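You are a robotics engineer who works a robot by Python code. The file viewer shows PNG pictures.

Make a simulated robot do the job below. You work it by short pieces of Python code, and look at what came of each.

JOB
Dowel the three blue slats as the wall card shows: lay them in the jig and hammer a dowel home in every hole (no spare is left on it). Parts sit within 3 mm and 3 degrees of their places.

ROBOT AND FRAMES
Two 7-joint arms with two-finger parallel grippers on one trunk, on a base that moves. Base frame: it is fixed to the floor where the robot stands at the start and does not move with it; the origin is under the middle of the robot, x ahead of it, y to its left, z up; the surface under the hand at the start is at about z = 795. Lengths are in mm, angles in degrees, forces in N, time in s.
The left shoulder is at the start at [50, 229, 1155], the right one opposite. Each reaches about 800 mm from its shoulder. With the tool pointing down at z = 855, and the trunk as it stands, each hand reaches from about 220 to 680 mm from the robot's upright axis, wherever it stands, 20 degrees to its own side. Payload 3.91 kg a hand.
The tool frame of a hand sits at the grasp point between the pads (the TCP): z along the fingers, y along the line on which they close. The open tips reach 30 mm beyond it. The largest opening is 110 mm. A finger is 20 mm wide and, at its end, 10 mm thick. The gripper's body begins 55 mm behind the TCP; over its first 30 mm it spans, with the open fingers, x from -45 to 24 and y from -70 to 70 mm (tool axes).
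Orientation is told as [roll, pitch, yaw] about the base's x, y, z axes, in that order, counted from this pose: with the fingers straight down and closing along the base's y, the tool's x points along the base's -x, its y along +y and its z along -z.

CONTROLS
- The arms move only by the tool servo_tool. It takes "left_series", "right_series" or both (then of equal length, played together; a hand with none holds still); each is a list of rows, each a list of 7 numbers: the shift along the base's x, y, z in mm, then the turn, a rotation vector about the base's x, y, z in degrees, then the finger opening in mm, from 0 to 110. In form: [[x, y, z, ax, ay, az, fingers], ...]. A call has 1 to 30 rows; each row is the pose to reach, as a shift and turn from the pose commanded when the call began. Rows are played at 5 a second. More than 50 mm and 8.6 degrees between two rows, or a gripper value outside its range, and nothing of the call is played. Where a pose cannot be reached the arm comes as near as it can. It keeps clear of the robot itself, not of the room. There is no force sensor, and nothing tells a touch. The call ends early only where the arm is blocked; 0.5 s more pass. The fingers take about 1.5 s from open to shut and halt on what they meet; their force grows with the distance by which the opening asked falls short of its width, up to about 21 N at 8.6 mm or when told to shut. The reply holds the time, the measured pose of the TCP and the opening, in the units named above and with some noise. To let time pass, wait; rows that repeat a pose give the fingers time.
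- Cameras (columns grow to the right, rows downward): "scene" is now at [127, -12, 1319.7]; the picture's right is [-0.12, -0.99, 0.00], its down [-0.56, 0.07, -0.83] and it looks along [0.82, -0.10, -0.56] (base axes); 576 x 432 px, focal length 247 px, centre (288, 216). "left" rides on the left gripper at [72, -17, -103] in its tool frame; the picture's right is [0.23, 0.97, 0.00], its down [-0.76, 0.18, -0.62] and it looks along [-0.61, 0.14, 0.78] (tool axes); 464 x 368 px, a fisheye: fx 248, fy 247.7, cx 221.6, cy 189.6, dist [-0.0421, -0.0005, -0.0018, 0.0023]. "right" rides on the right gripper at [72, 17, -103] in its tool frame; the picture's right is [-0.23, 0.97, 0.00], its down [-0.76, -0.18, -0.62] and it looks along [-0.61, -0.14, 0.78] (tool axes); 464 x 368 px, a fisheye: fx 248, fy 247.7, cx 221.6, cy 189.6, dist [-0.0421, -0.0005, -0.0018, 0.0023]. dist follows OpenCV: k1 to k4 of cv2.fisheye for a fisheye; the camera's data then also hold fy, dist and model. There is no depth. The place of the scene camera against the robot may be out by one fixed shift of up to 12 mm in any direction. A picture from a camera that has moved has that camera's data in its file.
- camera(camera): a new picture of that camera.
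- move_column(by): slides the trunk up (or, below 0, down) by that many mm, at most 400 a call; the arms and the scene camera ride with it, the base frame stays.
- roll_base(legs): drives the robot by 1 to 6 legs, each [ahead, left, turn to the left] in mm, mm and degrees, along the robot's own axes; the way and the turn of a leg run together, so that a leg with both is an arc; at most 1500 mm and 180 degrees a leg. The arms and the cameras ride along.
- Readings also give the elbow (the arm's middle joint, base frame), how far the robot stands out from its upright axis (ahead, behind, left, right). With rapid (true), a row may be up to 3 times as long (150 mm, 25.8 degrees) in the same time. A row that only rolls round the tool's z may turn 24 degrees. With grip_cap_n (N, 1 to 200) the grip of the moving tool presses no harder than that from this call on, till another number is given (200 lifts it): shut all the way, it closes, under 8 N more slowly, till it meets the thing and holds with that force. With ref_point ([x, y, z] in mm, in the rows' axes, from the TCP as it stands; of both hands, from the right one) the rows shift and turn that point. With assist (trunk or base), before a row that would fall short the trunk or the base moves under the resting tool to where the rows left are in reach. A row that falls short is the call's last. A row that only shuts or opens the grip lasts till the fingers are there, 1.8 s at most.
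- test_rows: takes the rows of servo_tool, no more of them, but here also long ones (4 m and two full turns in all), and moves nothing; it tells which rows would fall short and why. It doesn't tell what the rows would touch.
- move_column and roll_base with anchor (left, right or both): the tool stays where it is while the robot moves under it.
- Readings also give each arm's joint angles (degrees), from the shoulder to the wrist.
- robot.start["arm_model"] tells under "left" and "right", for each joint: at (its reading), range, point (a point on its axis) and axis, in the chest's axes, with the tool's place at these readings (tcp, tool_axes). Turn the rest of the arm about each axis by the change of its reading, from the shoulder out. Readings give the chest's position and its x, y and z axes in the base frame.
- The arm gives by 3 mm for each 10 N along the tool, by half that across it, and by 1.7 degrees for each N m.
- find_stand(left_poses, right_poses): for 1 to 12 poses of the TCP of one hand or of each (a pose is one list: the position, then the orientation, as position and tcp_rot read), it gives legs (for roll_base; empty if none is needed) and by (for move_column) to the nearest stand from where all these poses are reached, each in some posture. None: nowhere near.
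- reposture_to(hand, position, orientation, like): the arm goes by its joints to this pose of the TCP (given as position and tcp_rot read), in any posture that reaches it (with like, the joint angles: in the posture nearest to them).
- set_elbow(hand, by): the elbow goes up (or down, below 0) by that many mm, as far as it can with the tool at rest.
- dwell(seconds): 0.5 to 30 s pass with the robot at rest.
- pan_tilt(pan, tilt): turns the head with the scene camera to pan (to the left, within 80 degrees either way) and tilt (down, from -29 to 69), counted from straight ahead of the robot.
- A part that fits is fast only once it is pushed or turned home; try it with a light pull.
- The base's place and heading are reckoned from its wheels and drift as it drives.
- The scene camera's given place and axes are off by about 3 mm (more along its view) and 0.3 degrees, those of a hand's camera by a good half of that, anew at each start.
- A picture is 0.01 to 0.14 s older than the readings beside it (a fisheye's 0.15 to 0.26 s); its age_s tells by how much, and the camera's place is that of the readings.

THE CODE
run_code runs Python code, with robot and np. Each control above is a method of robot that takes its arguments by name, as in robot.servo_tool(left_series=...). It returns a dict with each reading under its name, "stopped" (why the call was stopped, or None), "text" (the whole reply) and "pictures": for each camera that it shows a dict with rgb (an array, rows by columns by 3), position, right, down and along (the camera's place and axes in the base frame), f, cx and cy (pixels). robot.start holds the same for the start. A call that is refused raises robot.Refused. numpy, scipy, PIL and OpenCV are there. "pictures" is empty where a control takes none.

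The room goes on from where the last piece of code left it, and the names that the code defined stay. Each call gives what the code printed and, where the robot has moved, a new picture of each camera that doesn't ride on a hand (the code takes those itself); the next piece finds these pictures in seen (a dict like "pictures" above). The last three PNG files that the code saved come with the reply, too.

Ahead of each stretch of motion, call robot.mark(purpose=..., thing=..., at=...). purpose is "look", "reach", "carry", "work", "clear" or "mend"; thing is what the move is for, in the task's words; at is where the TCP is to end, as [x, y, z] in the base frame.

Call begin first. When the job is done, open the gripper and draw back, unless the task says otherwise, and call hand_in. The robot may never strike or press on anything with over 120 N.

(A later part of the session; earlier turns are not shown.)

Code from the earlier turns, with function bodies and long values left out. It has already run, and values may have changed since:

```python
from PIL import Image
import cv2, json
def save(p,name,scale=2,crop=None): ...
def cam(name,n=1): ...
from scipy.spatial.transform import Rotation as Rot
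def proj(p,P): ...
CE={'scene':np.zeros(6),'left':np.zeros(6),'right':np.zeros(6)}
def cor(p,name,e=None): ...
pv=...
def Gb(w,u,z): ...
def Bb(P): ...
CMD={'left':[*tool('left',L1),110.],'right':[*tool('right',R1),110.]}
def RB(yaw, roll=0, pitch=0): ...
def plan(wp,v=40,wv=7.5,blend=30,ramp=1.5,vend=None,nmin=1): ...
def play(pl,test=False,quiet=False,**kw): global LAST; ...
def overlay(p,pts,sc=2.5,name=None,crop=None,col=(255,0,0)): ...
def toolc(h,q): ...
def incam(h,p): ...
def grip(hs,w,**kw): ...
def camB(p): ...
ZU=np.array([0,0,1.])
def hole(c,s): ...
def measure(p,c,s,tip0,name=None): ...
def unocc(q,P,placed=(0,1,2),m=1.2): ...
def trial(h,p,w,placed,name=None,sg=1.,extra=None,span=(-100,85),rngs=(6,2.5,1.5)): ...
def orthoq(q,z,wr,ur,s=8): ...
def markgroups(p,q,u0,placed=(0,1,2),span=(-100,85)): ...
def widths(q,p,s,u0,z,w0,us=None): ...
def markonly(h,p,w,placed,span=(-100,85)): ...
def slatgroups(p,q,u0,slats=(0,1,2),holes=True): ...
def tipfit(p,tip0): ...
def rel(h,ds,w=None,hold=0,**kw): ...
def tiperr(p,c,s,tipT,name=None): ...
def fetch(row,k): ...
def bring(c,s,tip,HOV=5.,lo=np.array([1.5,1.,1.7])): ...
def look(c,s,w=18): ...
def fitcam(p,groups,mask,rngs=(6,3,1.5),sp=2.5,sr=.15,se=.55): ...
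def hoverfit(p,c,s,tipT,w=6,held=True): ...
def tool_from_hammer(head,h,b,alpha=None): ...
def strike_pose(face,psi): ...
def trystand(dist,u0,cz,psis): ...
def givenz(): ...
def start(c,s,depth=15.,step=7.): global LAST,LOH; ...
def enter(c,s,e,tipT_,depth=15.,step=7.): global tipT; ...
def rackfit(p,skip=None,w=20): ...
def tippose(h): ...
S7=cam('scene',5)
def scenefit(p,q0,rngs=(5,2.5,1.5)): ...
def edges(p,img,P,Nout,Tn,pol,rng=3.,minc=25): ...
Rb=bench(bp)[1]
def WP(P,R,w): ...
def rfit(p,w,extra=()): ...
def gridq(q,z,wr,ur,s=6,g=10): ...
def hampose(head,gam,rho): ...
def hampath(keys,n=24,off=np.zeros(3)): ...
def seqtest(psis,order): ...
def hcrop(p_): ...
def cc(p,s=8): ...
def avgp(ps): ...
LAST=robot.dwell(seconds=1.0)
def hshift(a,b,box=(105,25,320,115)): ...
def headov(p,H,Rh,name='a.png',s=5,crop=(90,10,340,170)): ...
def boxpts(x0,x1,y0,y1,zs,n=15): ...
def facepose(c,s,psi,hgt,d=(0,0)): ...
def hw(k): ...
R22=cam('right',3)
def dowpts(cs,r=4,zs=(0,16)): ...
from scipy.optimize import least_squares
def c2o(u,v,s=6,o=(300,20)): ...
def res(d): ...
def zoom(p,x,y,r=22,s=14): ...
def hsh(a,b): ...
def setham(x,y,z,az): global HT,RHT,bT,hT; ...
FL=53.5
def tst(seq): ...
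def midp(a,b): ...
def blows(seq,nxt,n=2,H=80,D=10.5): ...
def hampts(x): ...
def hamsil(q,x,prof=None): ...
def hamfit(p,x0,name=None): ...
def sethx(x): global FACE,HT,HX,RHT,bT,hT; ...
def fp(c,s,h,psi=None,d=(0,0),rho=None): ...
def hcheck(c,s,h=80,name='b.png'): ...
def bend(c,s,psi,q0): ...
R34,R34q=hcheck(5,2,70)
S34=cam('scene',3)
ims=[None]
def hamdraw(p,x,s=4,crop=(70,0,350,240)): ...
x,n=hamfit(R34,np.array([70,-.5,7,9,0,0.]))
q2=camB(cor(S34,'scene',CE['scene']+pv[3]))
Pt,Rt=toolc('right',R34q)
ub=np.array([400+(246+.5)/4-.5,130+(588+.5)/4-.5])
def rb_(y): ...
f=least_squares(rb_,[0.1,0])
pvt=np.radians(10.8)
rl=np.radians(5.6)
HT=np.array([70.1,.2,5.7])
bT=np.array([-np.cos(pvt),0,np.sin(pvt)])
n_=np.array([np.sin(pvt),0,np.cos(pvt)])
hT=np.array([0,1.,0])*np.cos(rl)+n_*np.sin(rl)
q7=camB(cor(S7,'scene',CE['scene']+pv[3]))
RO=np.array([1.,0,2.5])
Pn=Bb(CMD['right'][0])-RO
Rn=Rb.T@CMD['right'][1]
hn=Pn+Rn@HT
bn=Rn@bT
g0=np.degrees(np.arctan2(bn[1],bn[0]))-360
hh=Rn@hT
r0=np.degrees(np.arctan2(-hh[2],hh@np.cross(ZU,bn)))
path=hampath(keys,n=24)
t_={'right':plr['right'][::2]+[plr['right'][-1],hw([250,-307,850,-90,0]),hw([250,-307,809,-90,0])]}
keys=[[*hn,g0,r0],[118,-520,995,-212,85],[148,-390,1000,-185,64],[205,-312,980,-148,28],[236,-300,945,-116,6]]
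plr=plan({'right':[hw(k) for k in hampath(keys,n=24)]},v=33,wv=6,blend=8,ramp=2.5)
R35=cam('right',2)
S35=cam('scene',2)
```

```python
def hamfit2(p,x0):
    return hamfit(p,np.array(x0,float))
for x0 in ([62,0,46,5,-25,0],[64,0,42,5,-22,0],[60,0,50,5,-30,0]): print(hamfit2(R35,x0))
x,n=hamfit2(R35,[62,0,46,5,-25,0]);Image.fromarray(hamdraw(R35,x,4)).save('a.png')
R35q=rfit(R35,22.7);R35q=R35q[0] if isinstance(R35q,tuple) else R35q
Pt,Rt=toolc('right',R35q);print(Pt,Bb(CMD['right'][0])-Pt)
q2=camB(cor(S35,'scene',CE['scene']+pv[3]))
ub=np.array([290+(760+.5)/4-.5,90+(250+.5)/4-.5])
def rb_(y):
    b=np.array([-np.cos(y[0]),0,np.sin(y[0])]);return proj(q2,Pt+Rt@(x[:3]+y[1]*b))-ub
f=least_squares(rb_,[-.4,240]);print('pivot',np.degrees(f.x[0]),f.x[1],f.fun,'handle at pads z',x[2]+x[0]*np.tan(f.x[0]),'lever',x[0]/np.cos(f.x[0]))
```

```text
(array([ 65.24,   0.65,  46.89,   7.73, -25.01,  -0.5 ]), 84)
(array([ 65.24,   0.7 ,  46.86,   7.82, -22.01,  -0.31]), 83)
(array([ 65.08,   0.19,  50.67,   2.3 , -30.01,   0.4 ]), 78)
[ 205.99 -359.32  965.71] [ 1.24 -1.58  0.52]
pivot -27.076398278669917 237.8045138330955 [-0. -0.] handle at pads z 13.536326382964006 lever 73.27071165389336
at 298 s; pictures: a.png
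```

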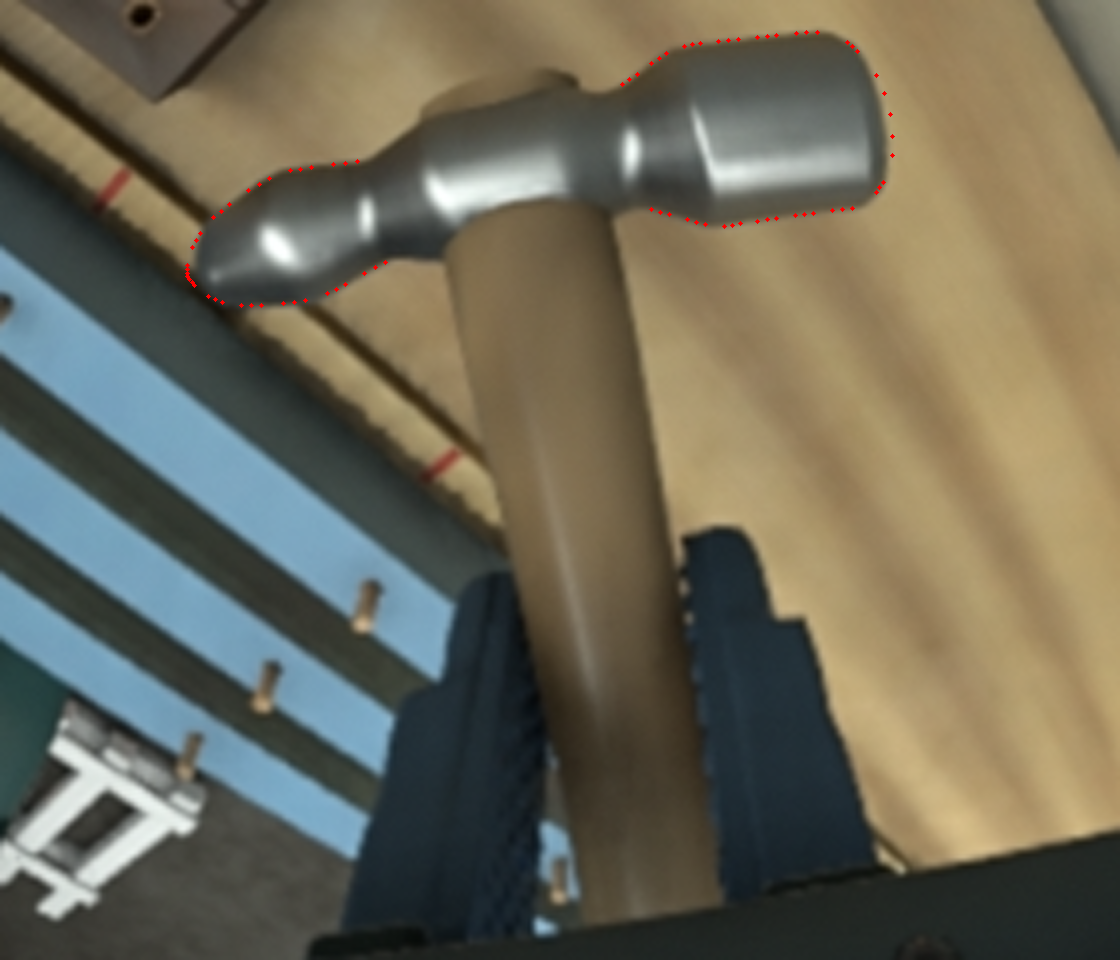

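```python
Rfin=Rot.from_rotvec([0,np.radians(-5),0]).as_matrix()@RB(-90);print(Rfin.round(2))
RO=np.array([1.2,-1.6,1.3]);Tf=np.array([253,-380,827.3])+RO
pl=plan({'right':[WP(Tf+[-4,2,85],Rfin,0),WP(Tf+[0,0,38],Rfin,0)]},v=26,wv=5,blend=25,ramp=2)
rows=pl['right'][:-1]+[WP(Tf+[0,0,h],Rfin,0) for h in(36,28,20,13,7,2.5,0,0)]
print([np.round(Bb(r[0])).tolist() for r in rows])
play({'right':rows},test=True)
robot.mark(purpose='carry',thing='hammer',at=[float(x) for x in Gb(*Tf)])
play({'right':rows})
R36=cam('right',2);save(R36,'a.png',2.5)
S36=cam('scene',3);Image.fromarray(np.vstack([cc(S7),cc(S36)])).save('b.png')
x,n=hamfit2(R36,[72,0,17,5,0,0]);R36q=rfit(R36,22.7);R36q=R36q[0] if isinstance(R36q,tuple) else R36q
Pt,Rt=toolc('right',R36q);print(x,n,Pt,'head',Pt+Rt@x[:3])
```

```text
[[ 0.17  0.98  0.09]
 [ 0.98 -0.17  0.  ]
 [ 0.02  0.09 -1.  ]]
[[210.0, -362.0, 963.0], [217.0, -365.0, 954.0], [228.0, -370.0, 941.0], [238.0, -374.0, 929.0], [246.0, -378.0, 915.0], [252.0, -380.0, 892.0], [254.0, -381.0, 873.0], [254.0, -382.0, 865.0], [254.0, -382.0, 857.0], [254.0, -382.0, 849.0], [254.0, -382.0, 842.0], [254.0, -382.0, 836.0], [254.0, -382.0, 831.0], [254.0, -382.0, 829.0], [254.0, -382.0, 829.0]]
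every row is in reach
right t 301.7 cmd [ 254.2 -381.6  828.6] read [ 253.24 -380.61  830.5 ] rot err [ 0.42 -0.12  0.14] w 22.5 [75.8, 8.7, -86.8, 31.7, -100.1, 73.8, -56.9]
[72.18  0.05 22.32  6.33 -0.02  0.5 ] 46 [ 253.92 -379.6   829.82] head [ 268.18 -308.35  809.16]
at 302 s; pictures: scene, a.png, b.png
```

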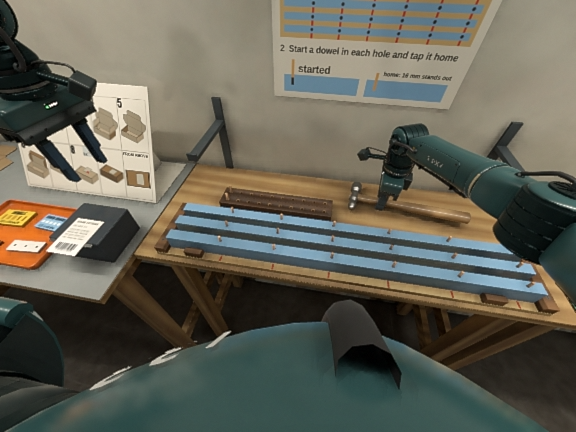

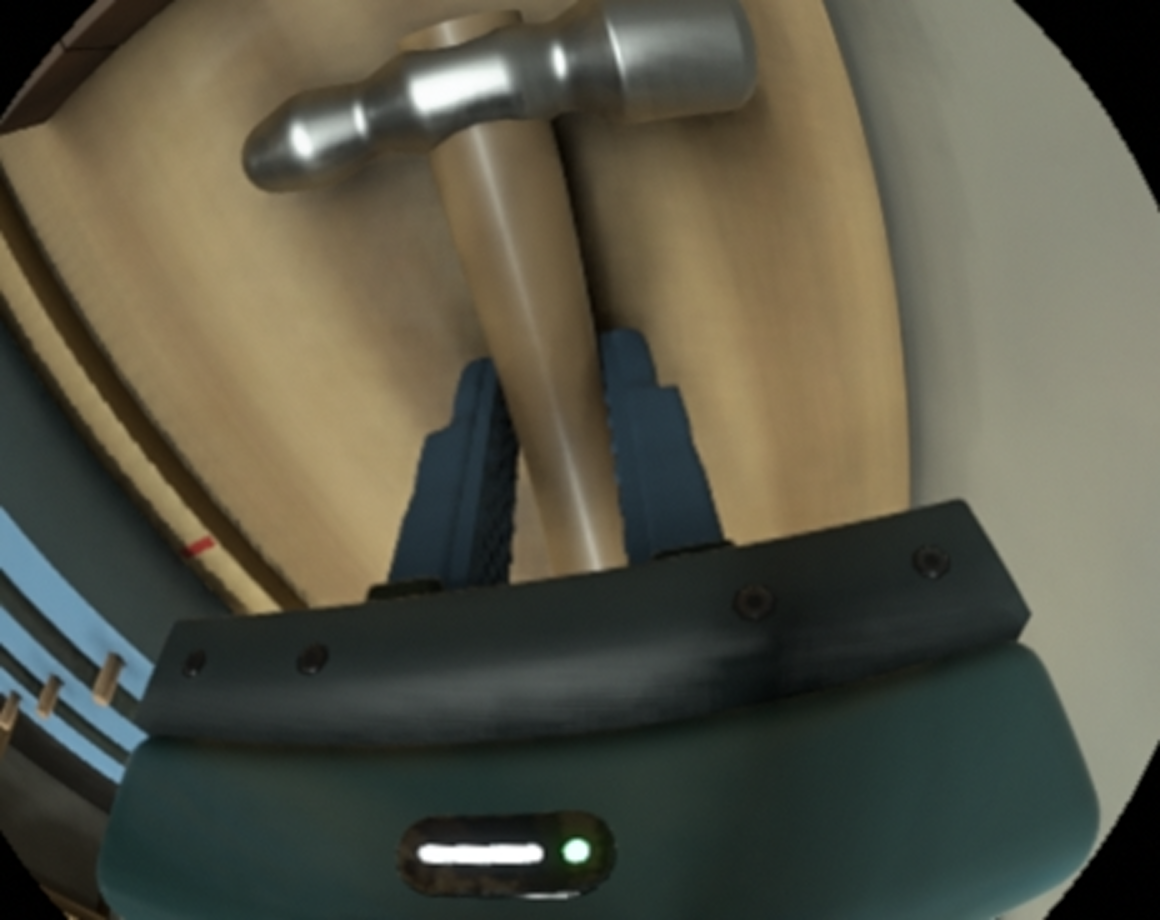

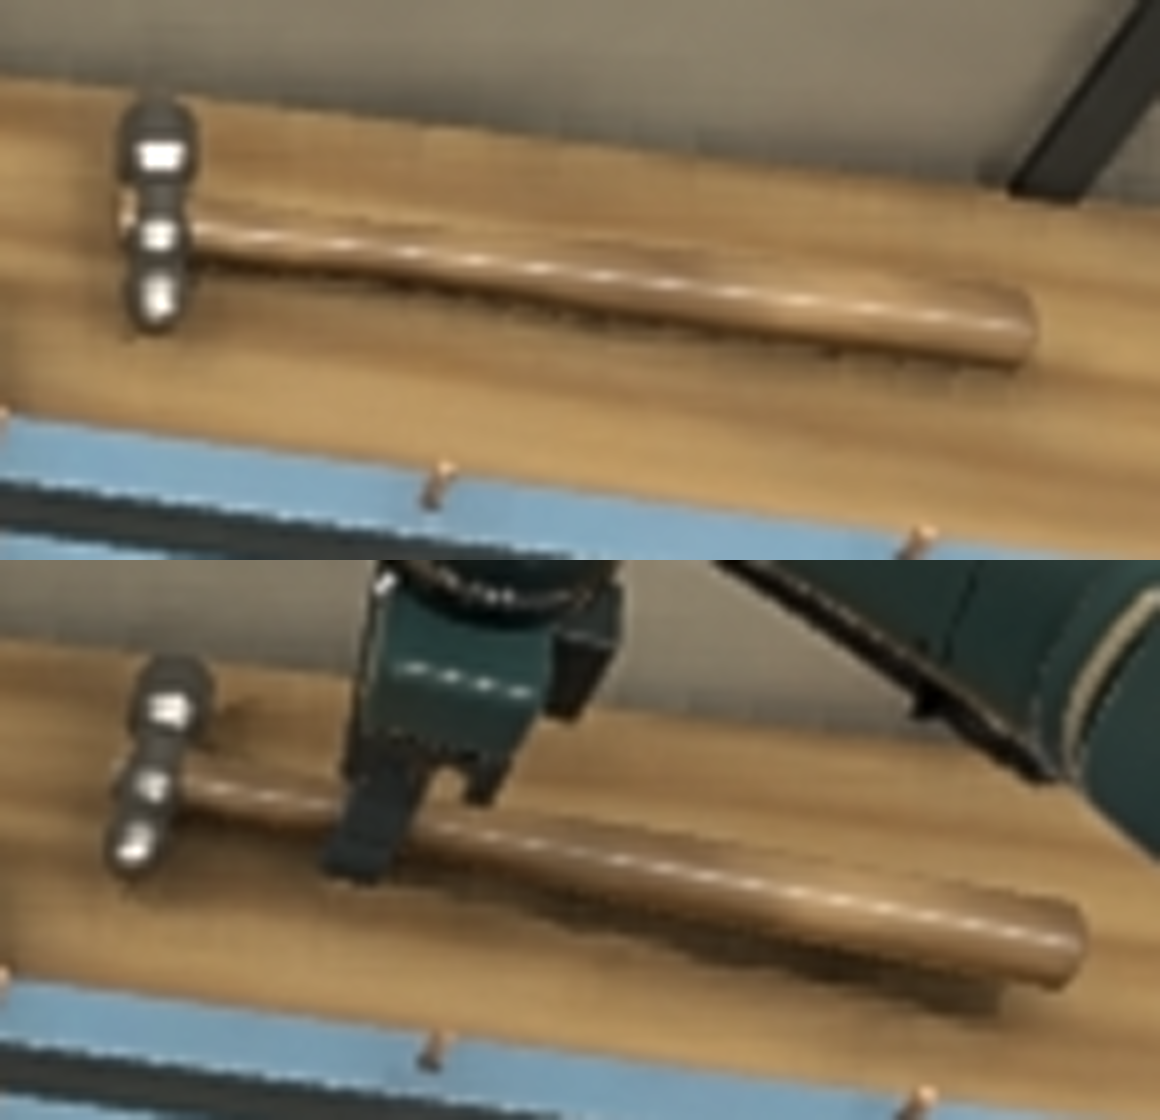

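```python
Rfin2=Rot.from_rotvec([0,np.radians(-5),0]).as_matrix()@Rb.T@RB(-90);print(Rfin2.round(2))
c0=Bb(CMD['right'][0]);T2=np.array([260,-381.6,c0[2]-3.2])
pl=plan({'right':[WP(T2,Rfin2,0)]},v=10,wv=4,ramp=1.2);pl['right']+=[pl['right'][-1]]
play(pl,test=True)
robot.mark(purpose='carry',thing='hammer',at=[float(x) for x in Gb(*T2)])
play(pl)
S37=cam('scene',3);Image.fromarray(np.vstack([cc(S7),cc(S37)])).save('b.png')
R37=cam('right',2);x,n=hamfit2(R37,[72,0,19,5,0,0]);R37q=rfit(R37,22.7);R37q=R37q[0] if isinstance(R37q,tuple) else R37q
Pt,Rt=toolc('right',R37q);print(x,n,Pt,'head',Pt+Rt@x[:3])
```

```text
[[-0.    1.    0.09]
 [ 1.    0.    0.  ]
 [-0.    0.09 -1.  ]]
every row is in reach
right t 302.7 cmd [ 260.  -381.6  825.4] read [ 258.86 -380.85  825.4 ] rot err [ 0.69 -0.12 -0.36] w 22.5 [75.8, 5.6, -86.4, 25.1, -99.2, 73.1, -69.9]
[72.37  0.27 18.73  6.52 -0.02  0.48] 45 [ 259.42 -378.52  826.48] head [ 261.85 -305.98  808.59]
at 303 s; pictures: scene, b.png
```

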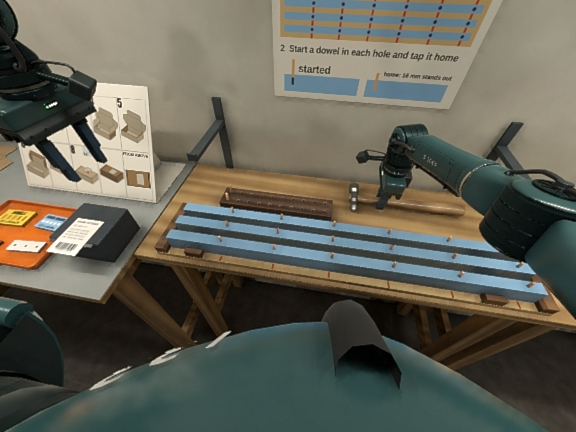

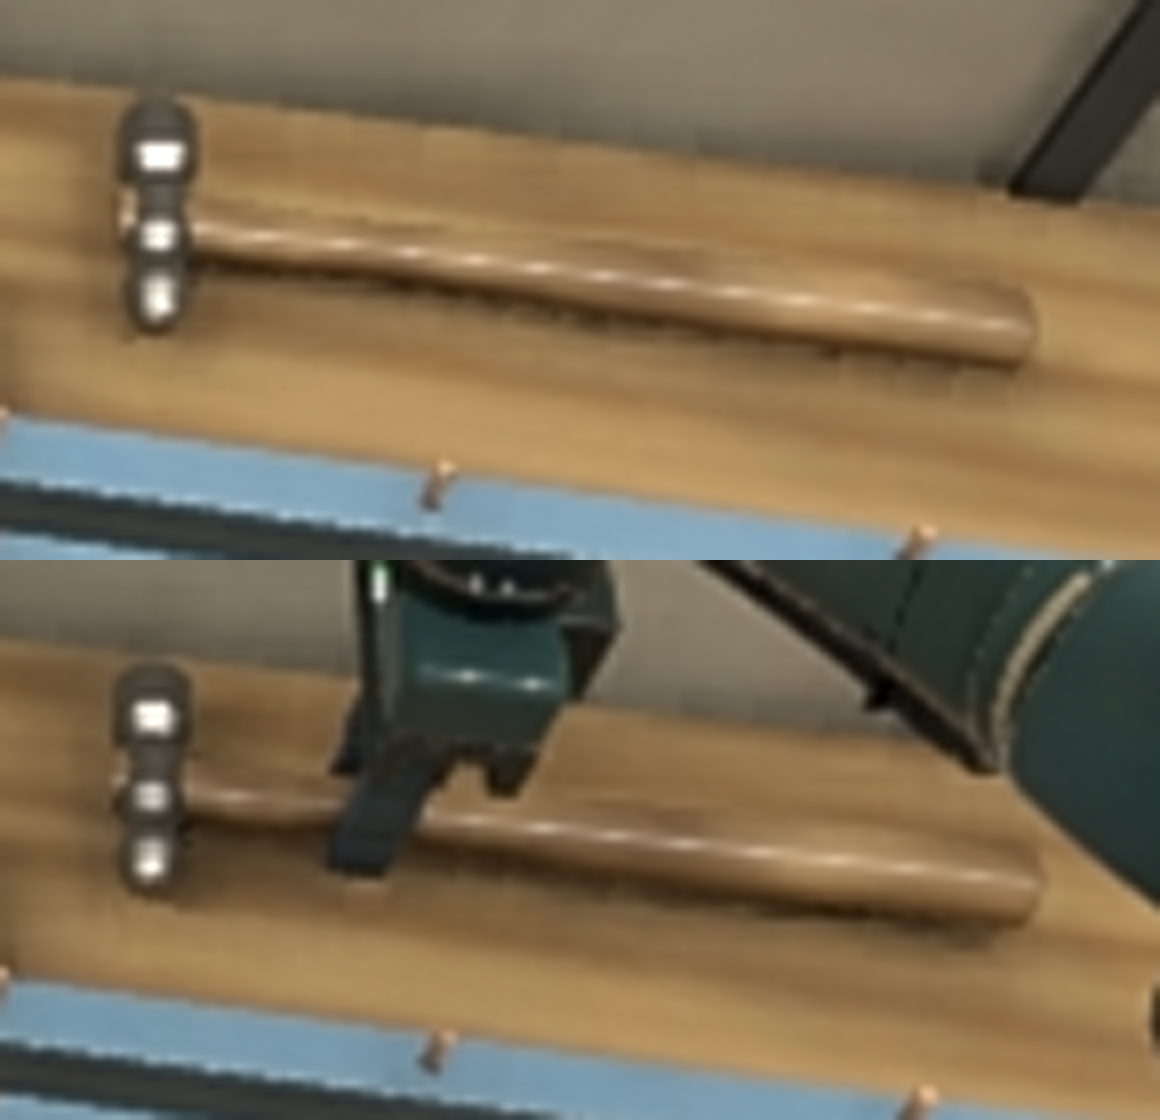

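```python
Pend=np.array([40,-470,1060.])
robot.mark(purpose='clear',thing='hammer',at=[float(x) for x in Gb(*Pend)])
grip(('right',),42,quiet=True)
c0=Bb(CMD['right'][0])
pl=plan({'right':[WP(c0+[-5,0,60],Rfin2,46),WP([170,-410,980],Rb.T@RB(-80),70),WP(Pend,Rb.T@RB(-65),90)]},v=42,blend=[25,50],ramp=2)
pl['right']+=[pl['right'][-1]]
play(pl,test=True);play(pl)
S38=cam('scene',10);save(S38,'a.png',3.4,(130,150,576,340))
R38=cam('right',3);save(R38,'b.png',2.5)
```

```text
every row is in reach
right t 306.5 cmd [  40. -470. 1060.] read [  38.6  -469.79 1058.9 ] rot err [ 0.15 -0.17  0.04] w 92.6 [95.2, 55.0, -78.9, 107.7, -82.3, 103.4, -61.6]
at 307 s; pictures: scene, a.png, b.png
```

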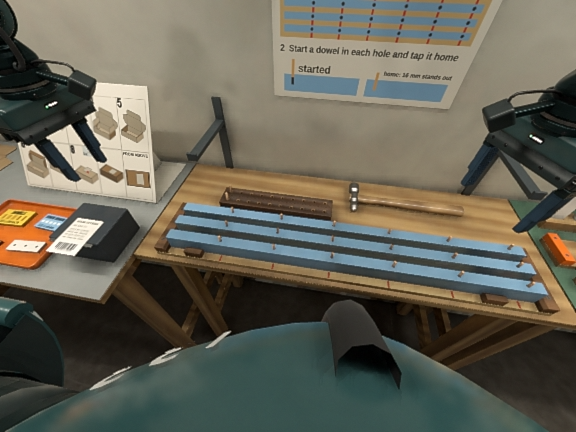

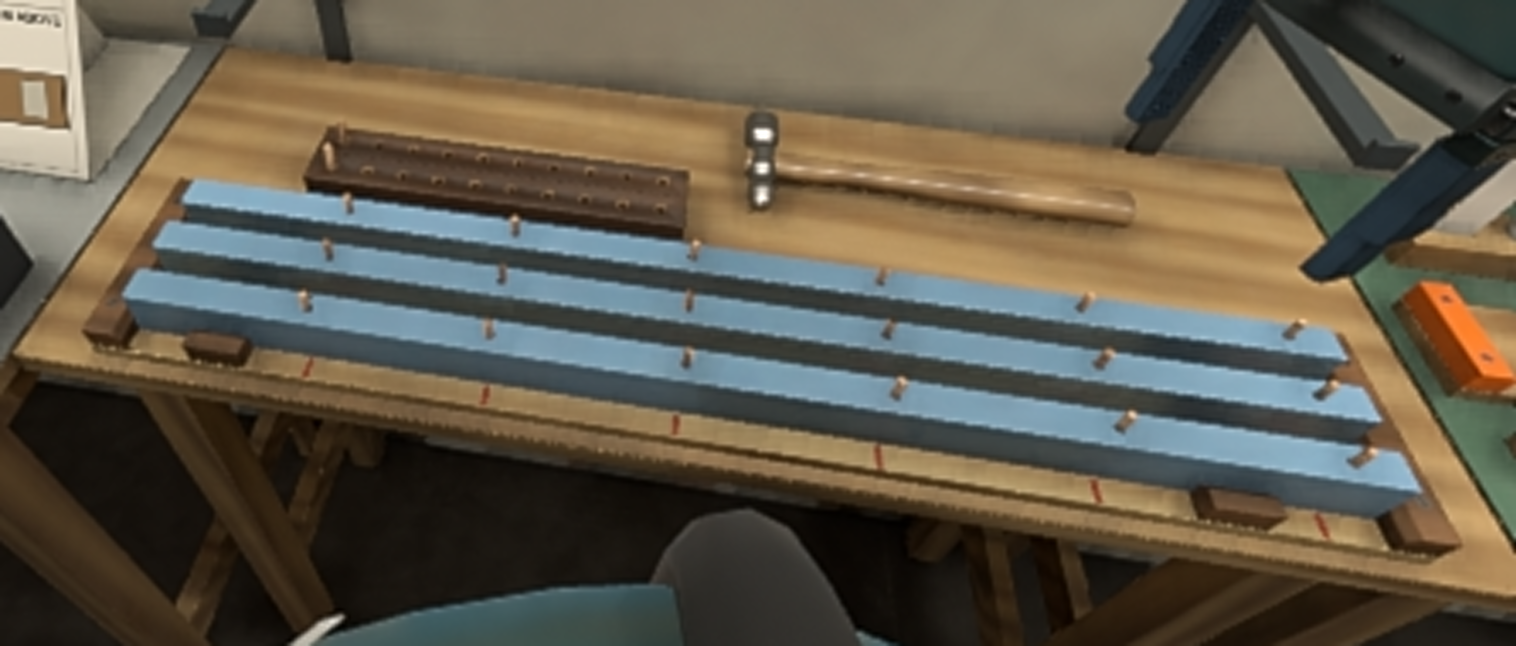

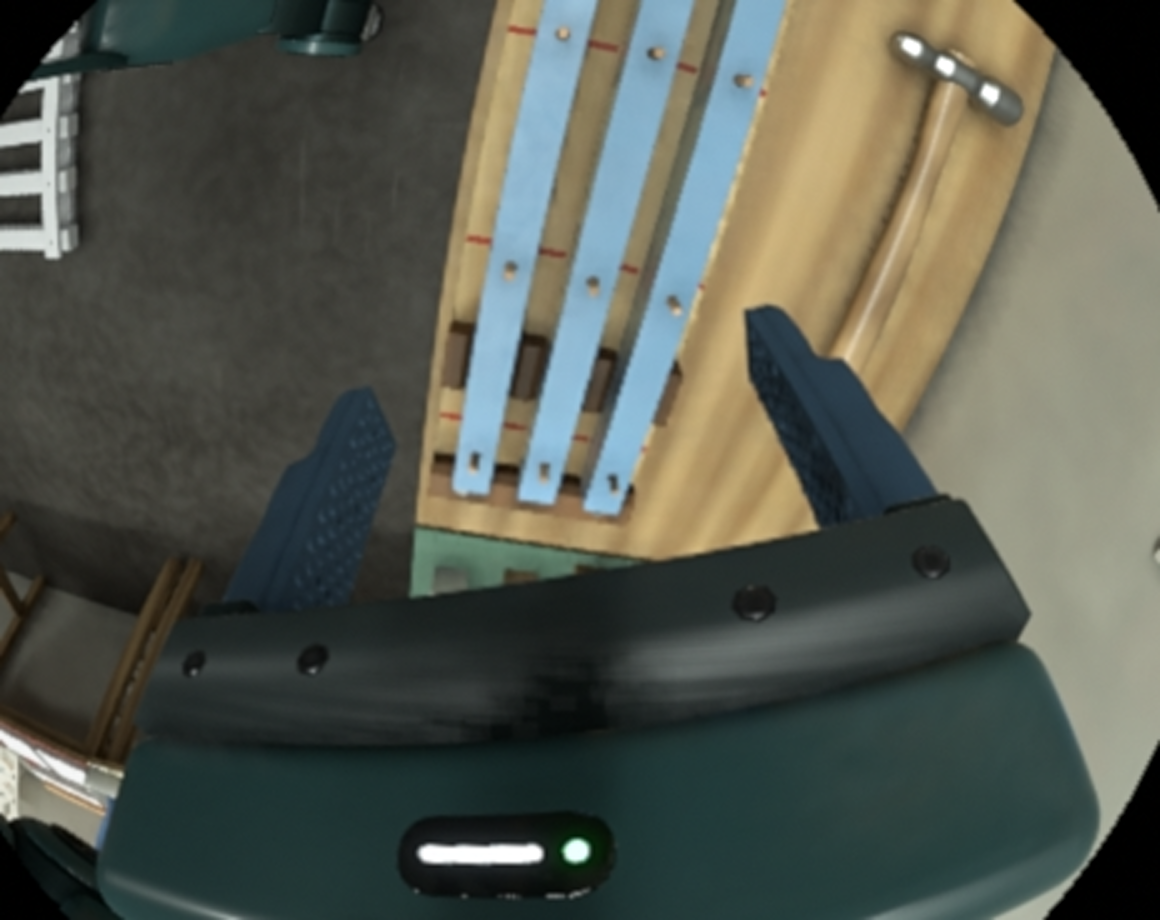

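```python
q,info=rfit(R38,92);print('right end: slat shifts',{k:np.round(v,2) for k,v in info['sh'].items() if k[0]=='s'},info['med'])
q34,info=rfit(R34,22.5);print('R34',{k:np.round(v,2) for k,v in info['sh'].items() if k[0]=='s'})
Sq=scenefit(S38,camB(cor(S38,'scene',CE['scene']+pv[3])));
if isinstance(Sq,tuple): print({k:np.round(v,2) for k,v in Sq[1]['sh'].items() if k[0]=='s'});Sq=Sq[0]
pts=[hole(c,s)+[0,0,z] for c in range(6) for s in range(3) for z in(0,16)]
a=overlay(Sq,pts,sc=7,crop=(155,195,355,270));b=overlay(Sq,pts,sc=7,crop=(355,222,555,297))
Image.fromarray(np.vstack([a,b])).save('a.png')
overlay(q,[hole(c,s)+[0,0,z] for c in(3,4,5) for s in range(3) for z in(0,16)],sc=5,name='b.png',crop=(160,0,330,215))
d=np.abs(S38['rgb'].astype(float)-S7['rgb'].astype(float)*S38['rgb'][200:300,170:500].mean()/S7['rgb'][200:300,170:500].mean()).mean(-1)
Image.fromarray(cv2.resize(np.clip(d*4,0,255).astype(np.uint8),None,fx=2,fy=2)).save('c.png')
print(LAST['left_width'],LAST['right_width'])
```

```text
right end: slat shifts {('s', 0): array([-0.05,  0.  , -0.  ]), ('s', 1): array([-0.08, -0.  , -0.  ]), ('s', 2): array([0.32, 0.  , 0.  ])} 0.09031937138112603
R34 {('s', 0): array([ 0.09, -0.  , -0.  ]), ('s', 1): array([-0.09,  0.  , -0.  ]), ('s', 2): array([0.28, 0.  , 0.  ])}
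{('s', 0): array([-0.01, -0.  , -0.  ]), ('s', 1): array([-0.07, -0.  , -0.  ]), ('s', 2): array([ 0.09, -0.  ,  0.  ])}
45.2 92.6
at 307 s; pictures: a.png, b.png, c.png
```

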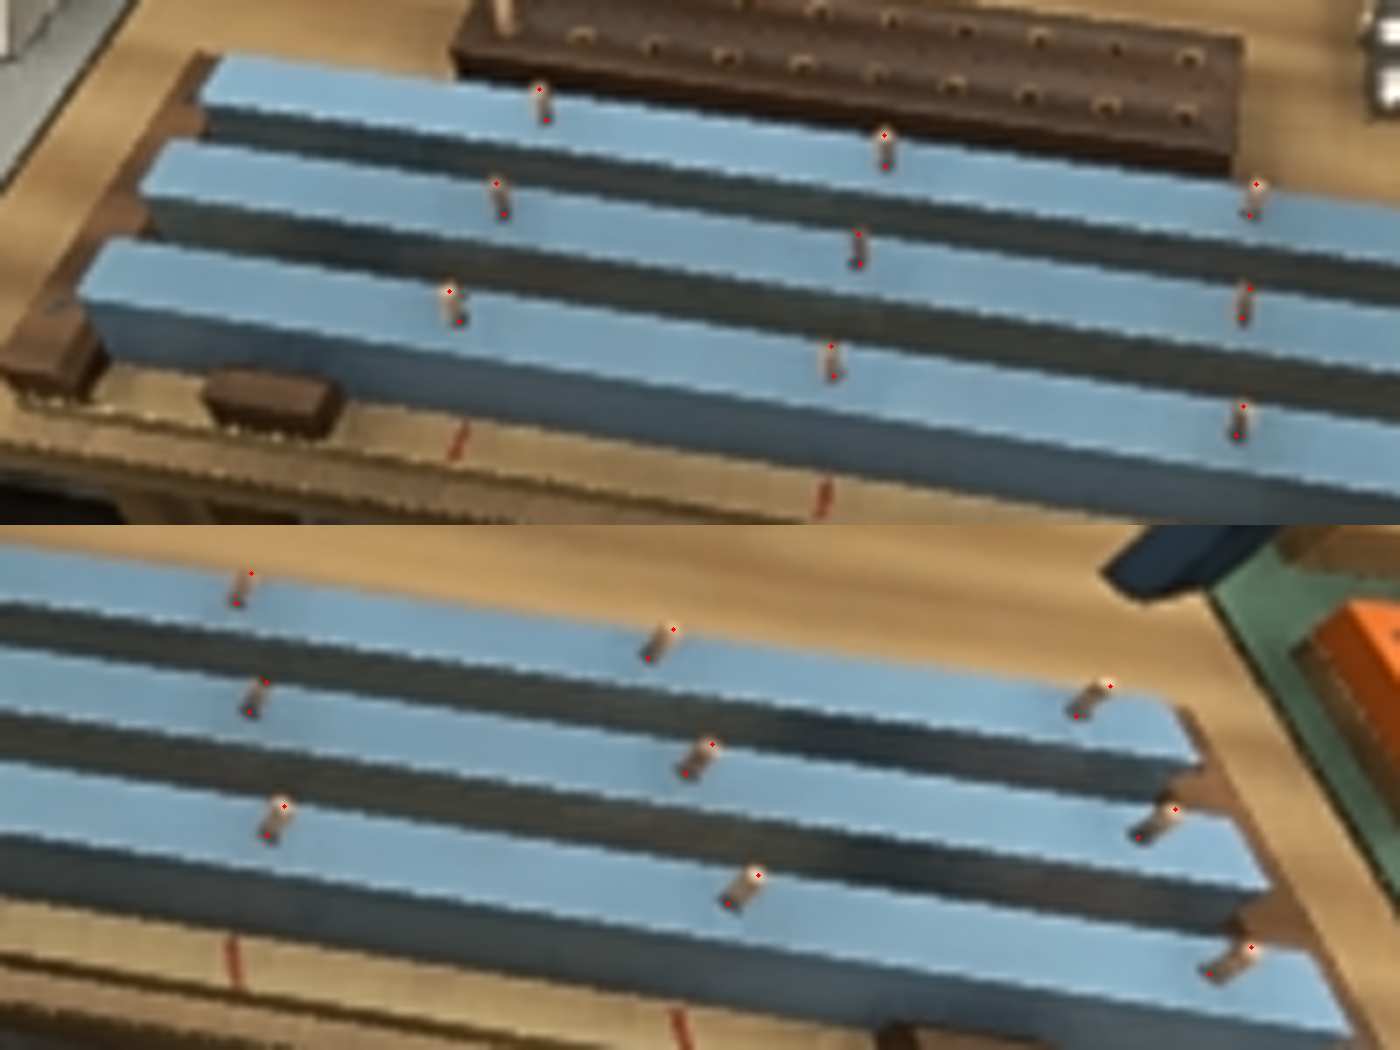

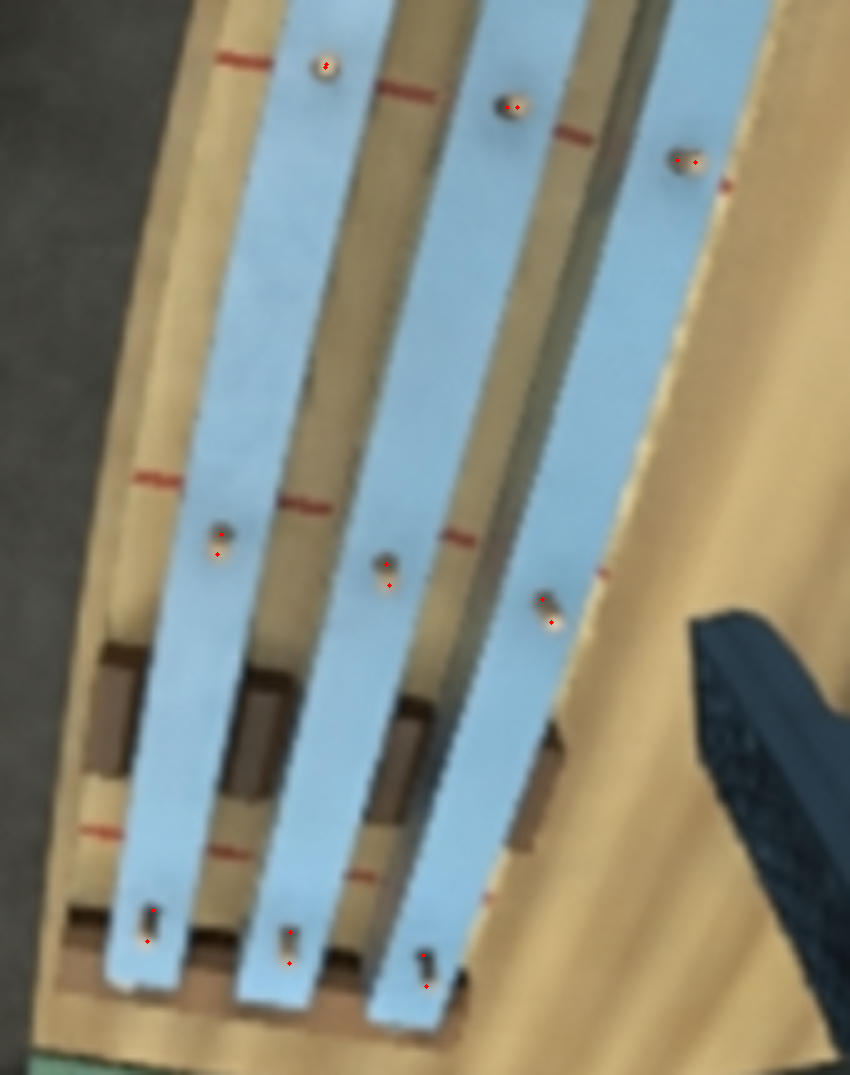

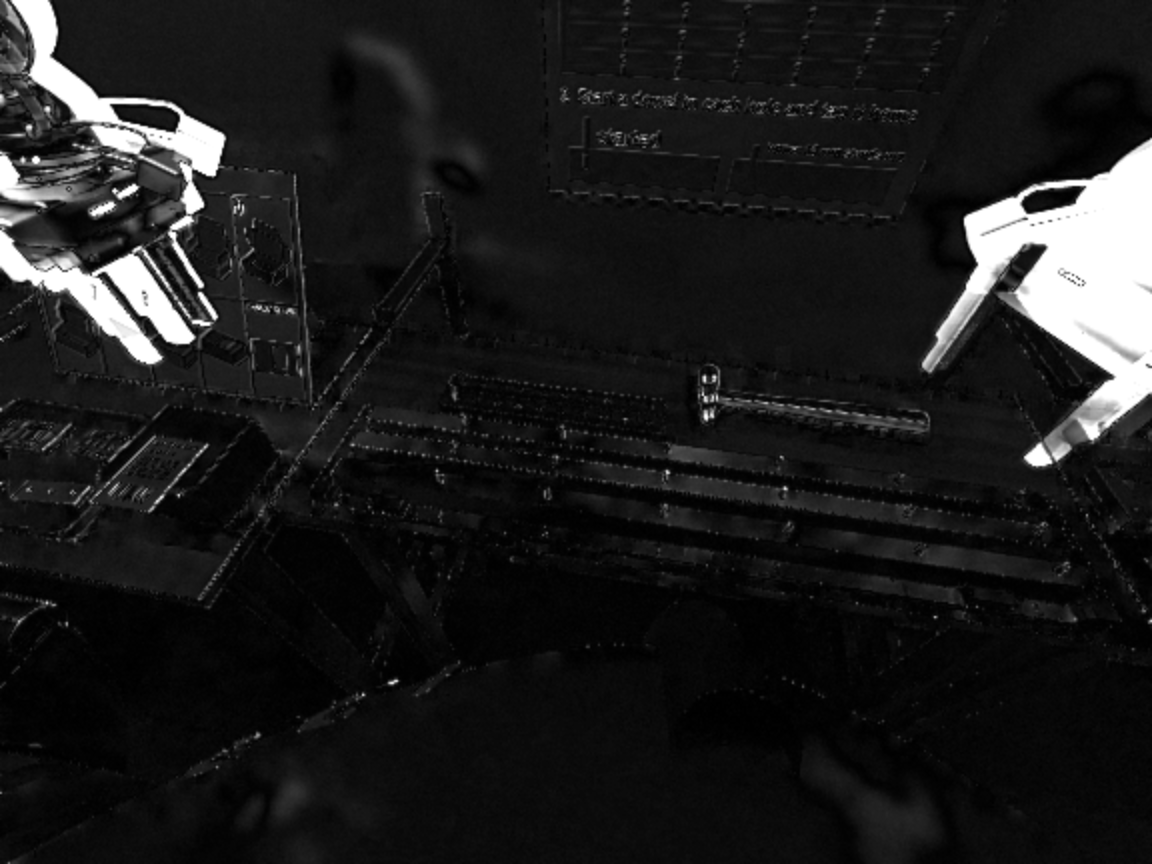

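Request:
hand_in()

```text
Handed in.
```

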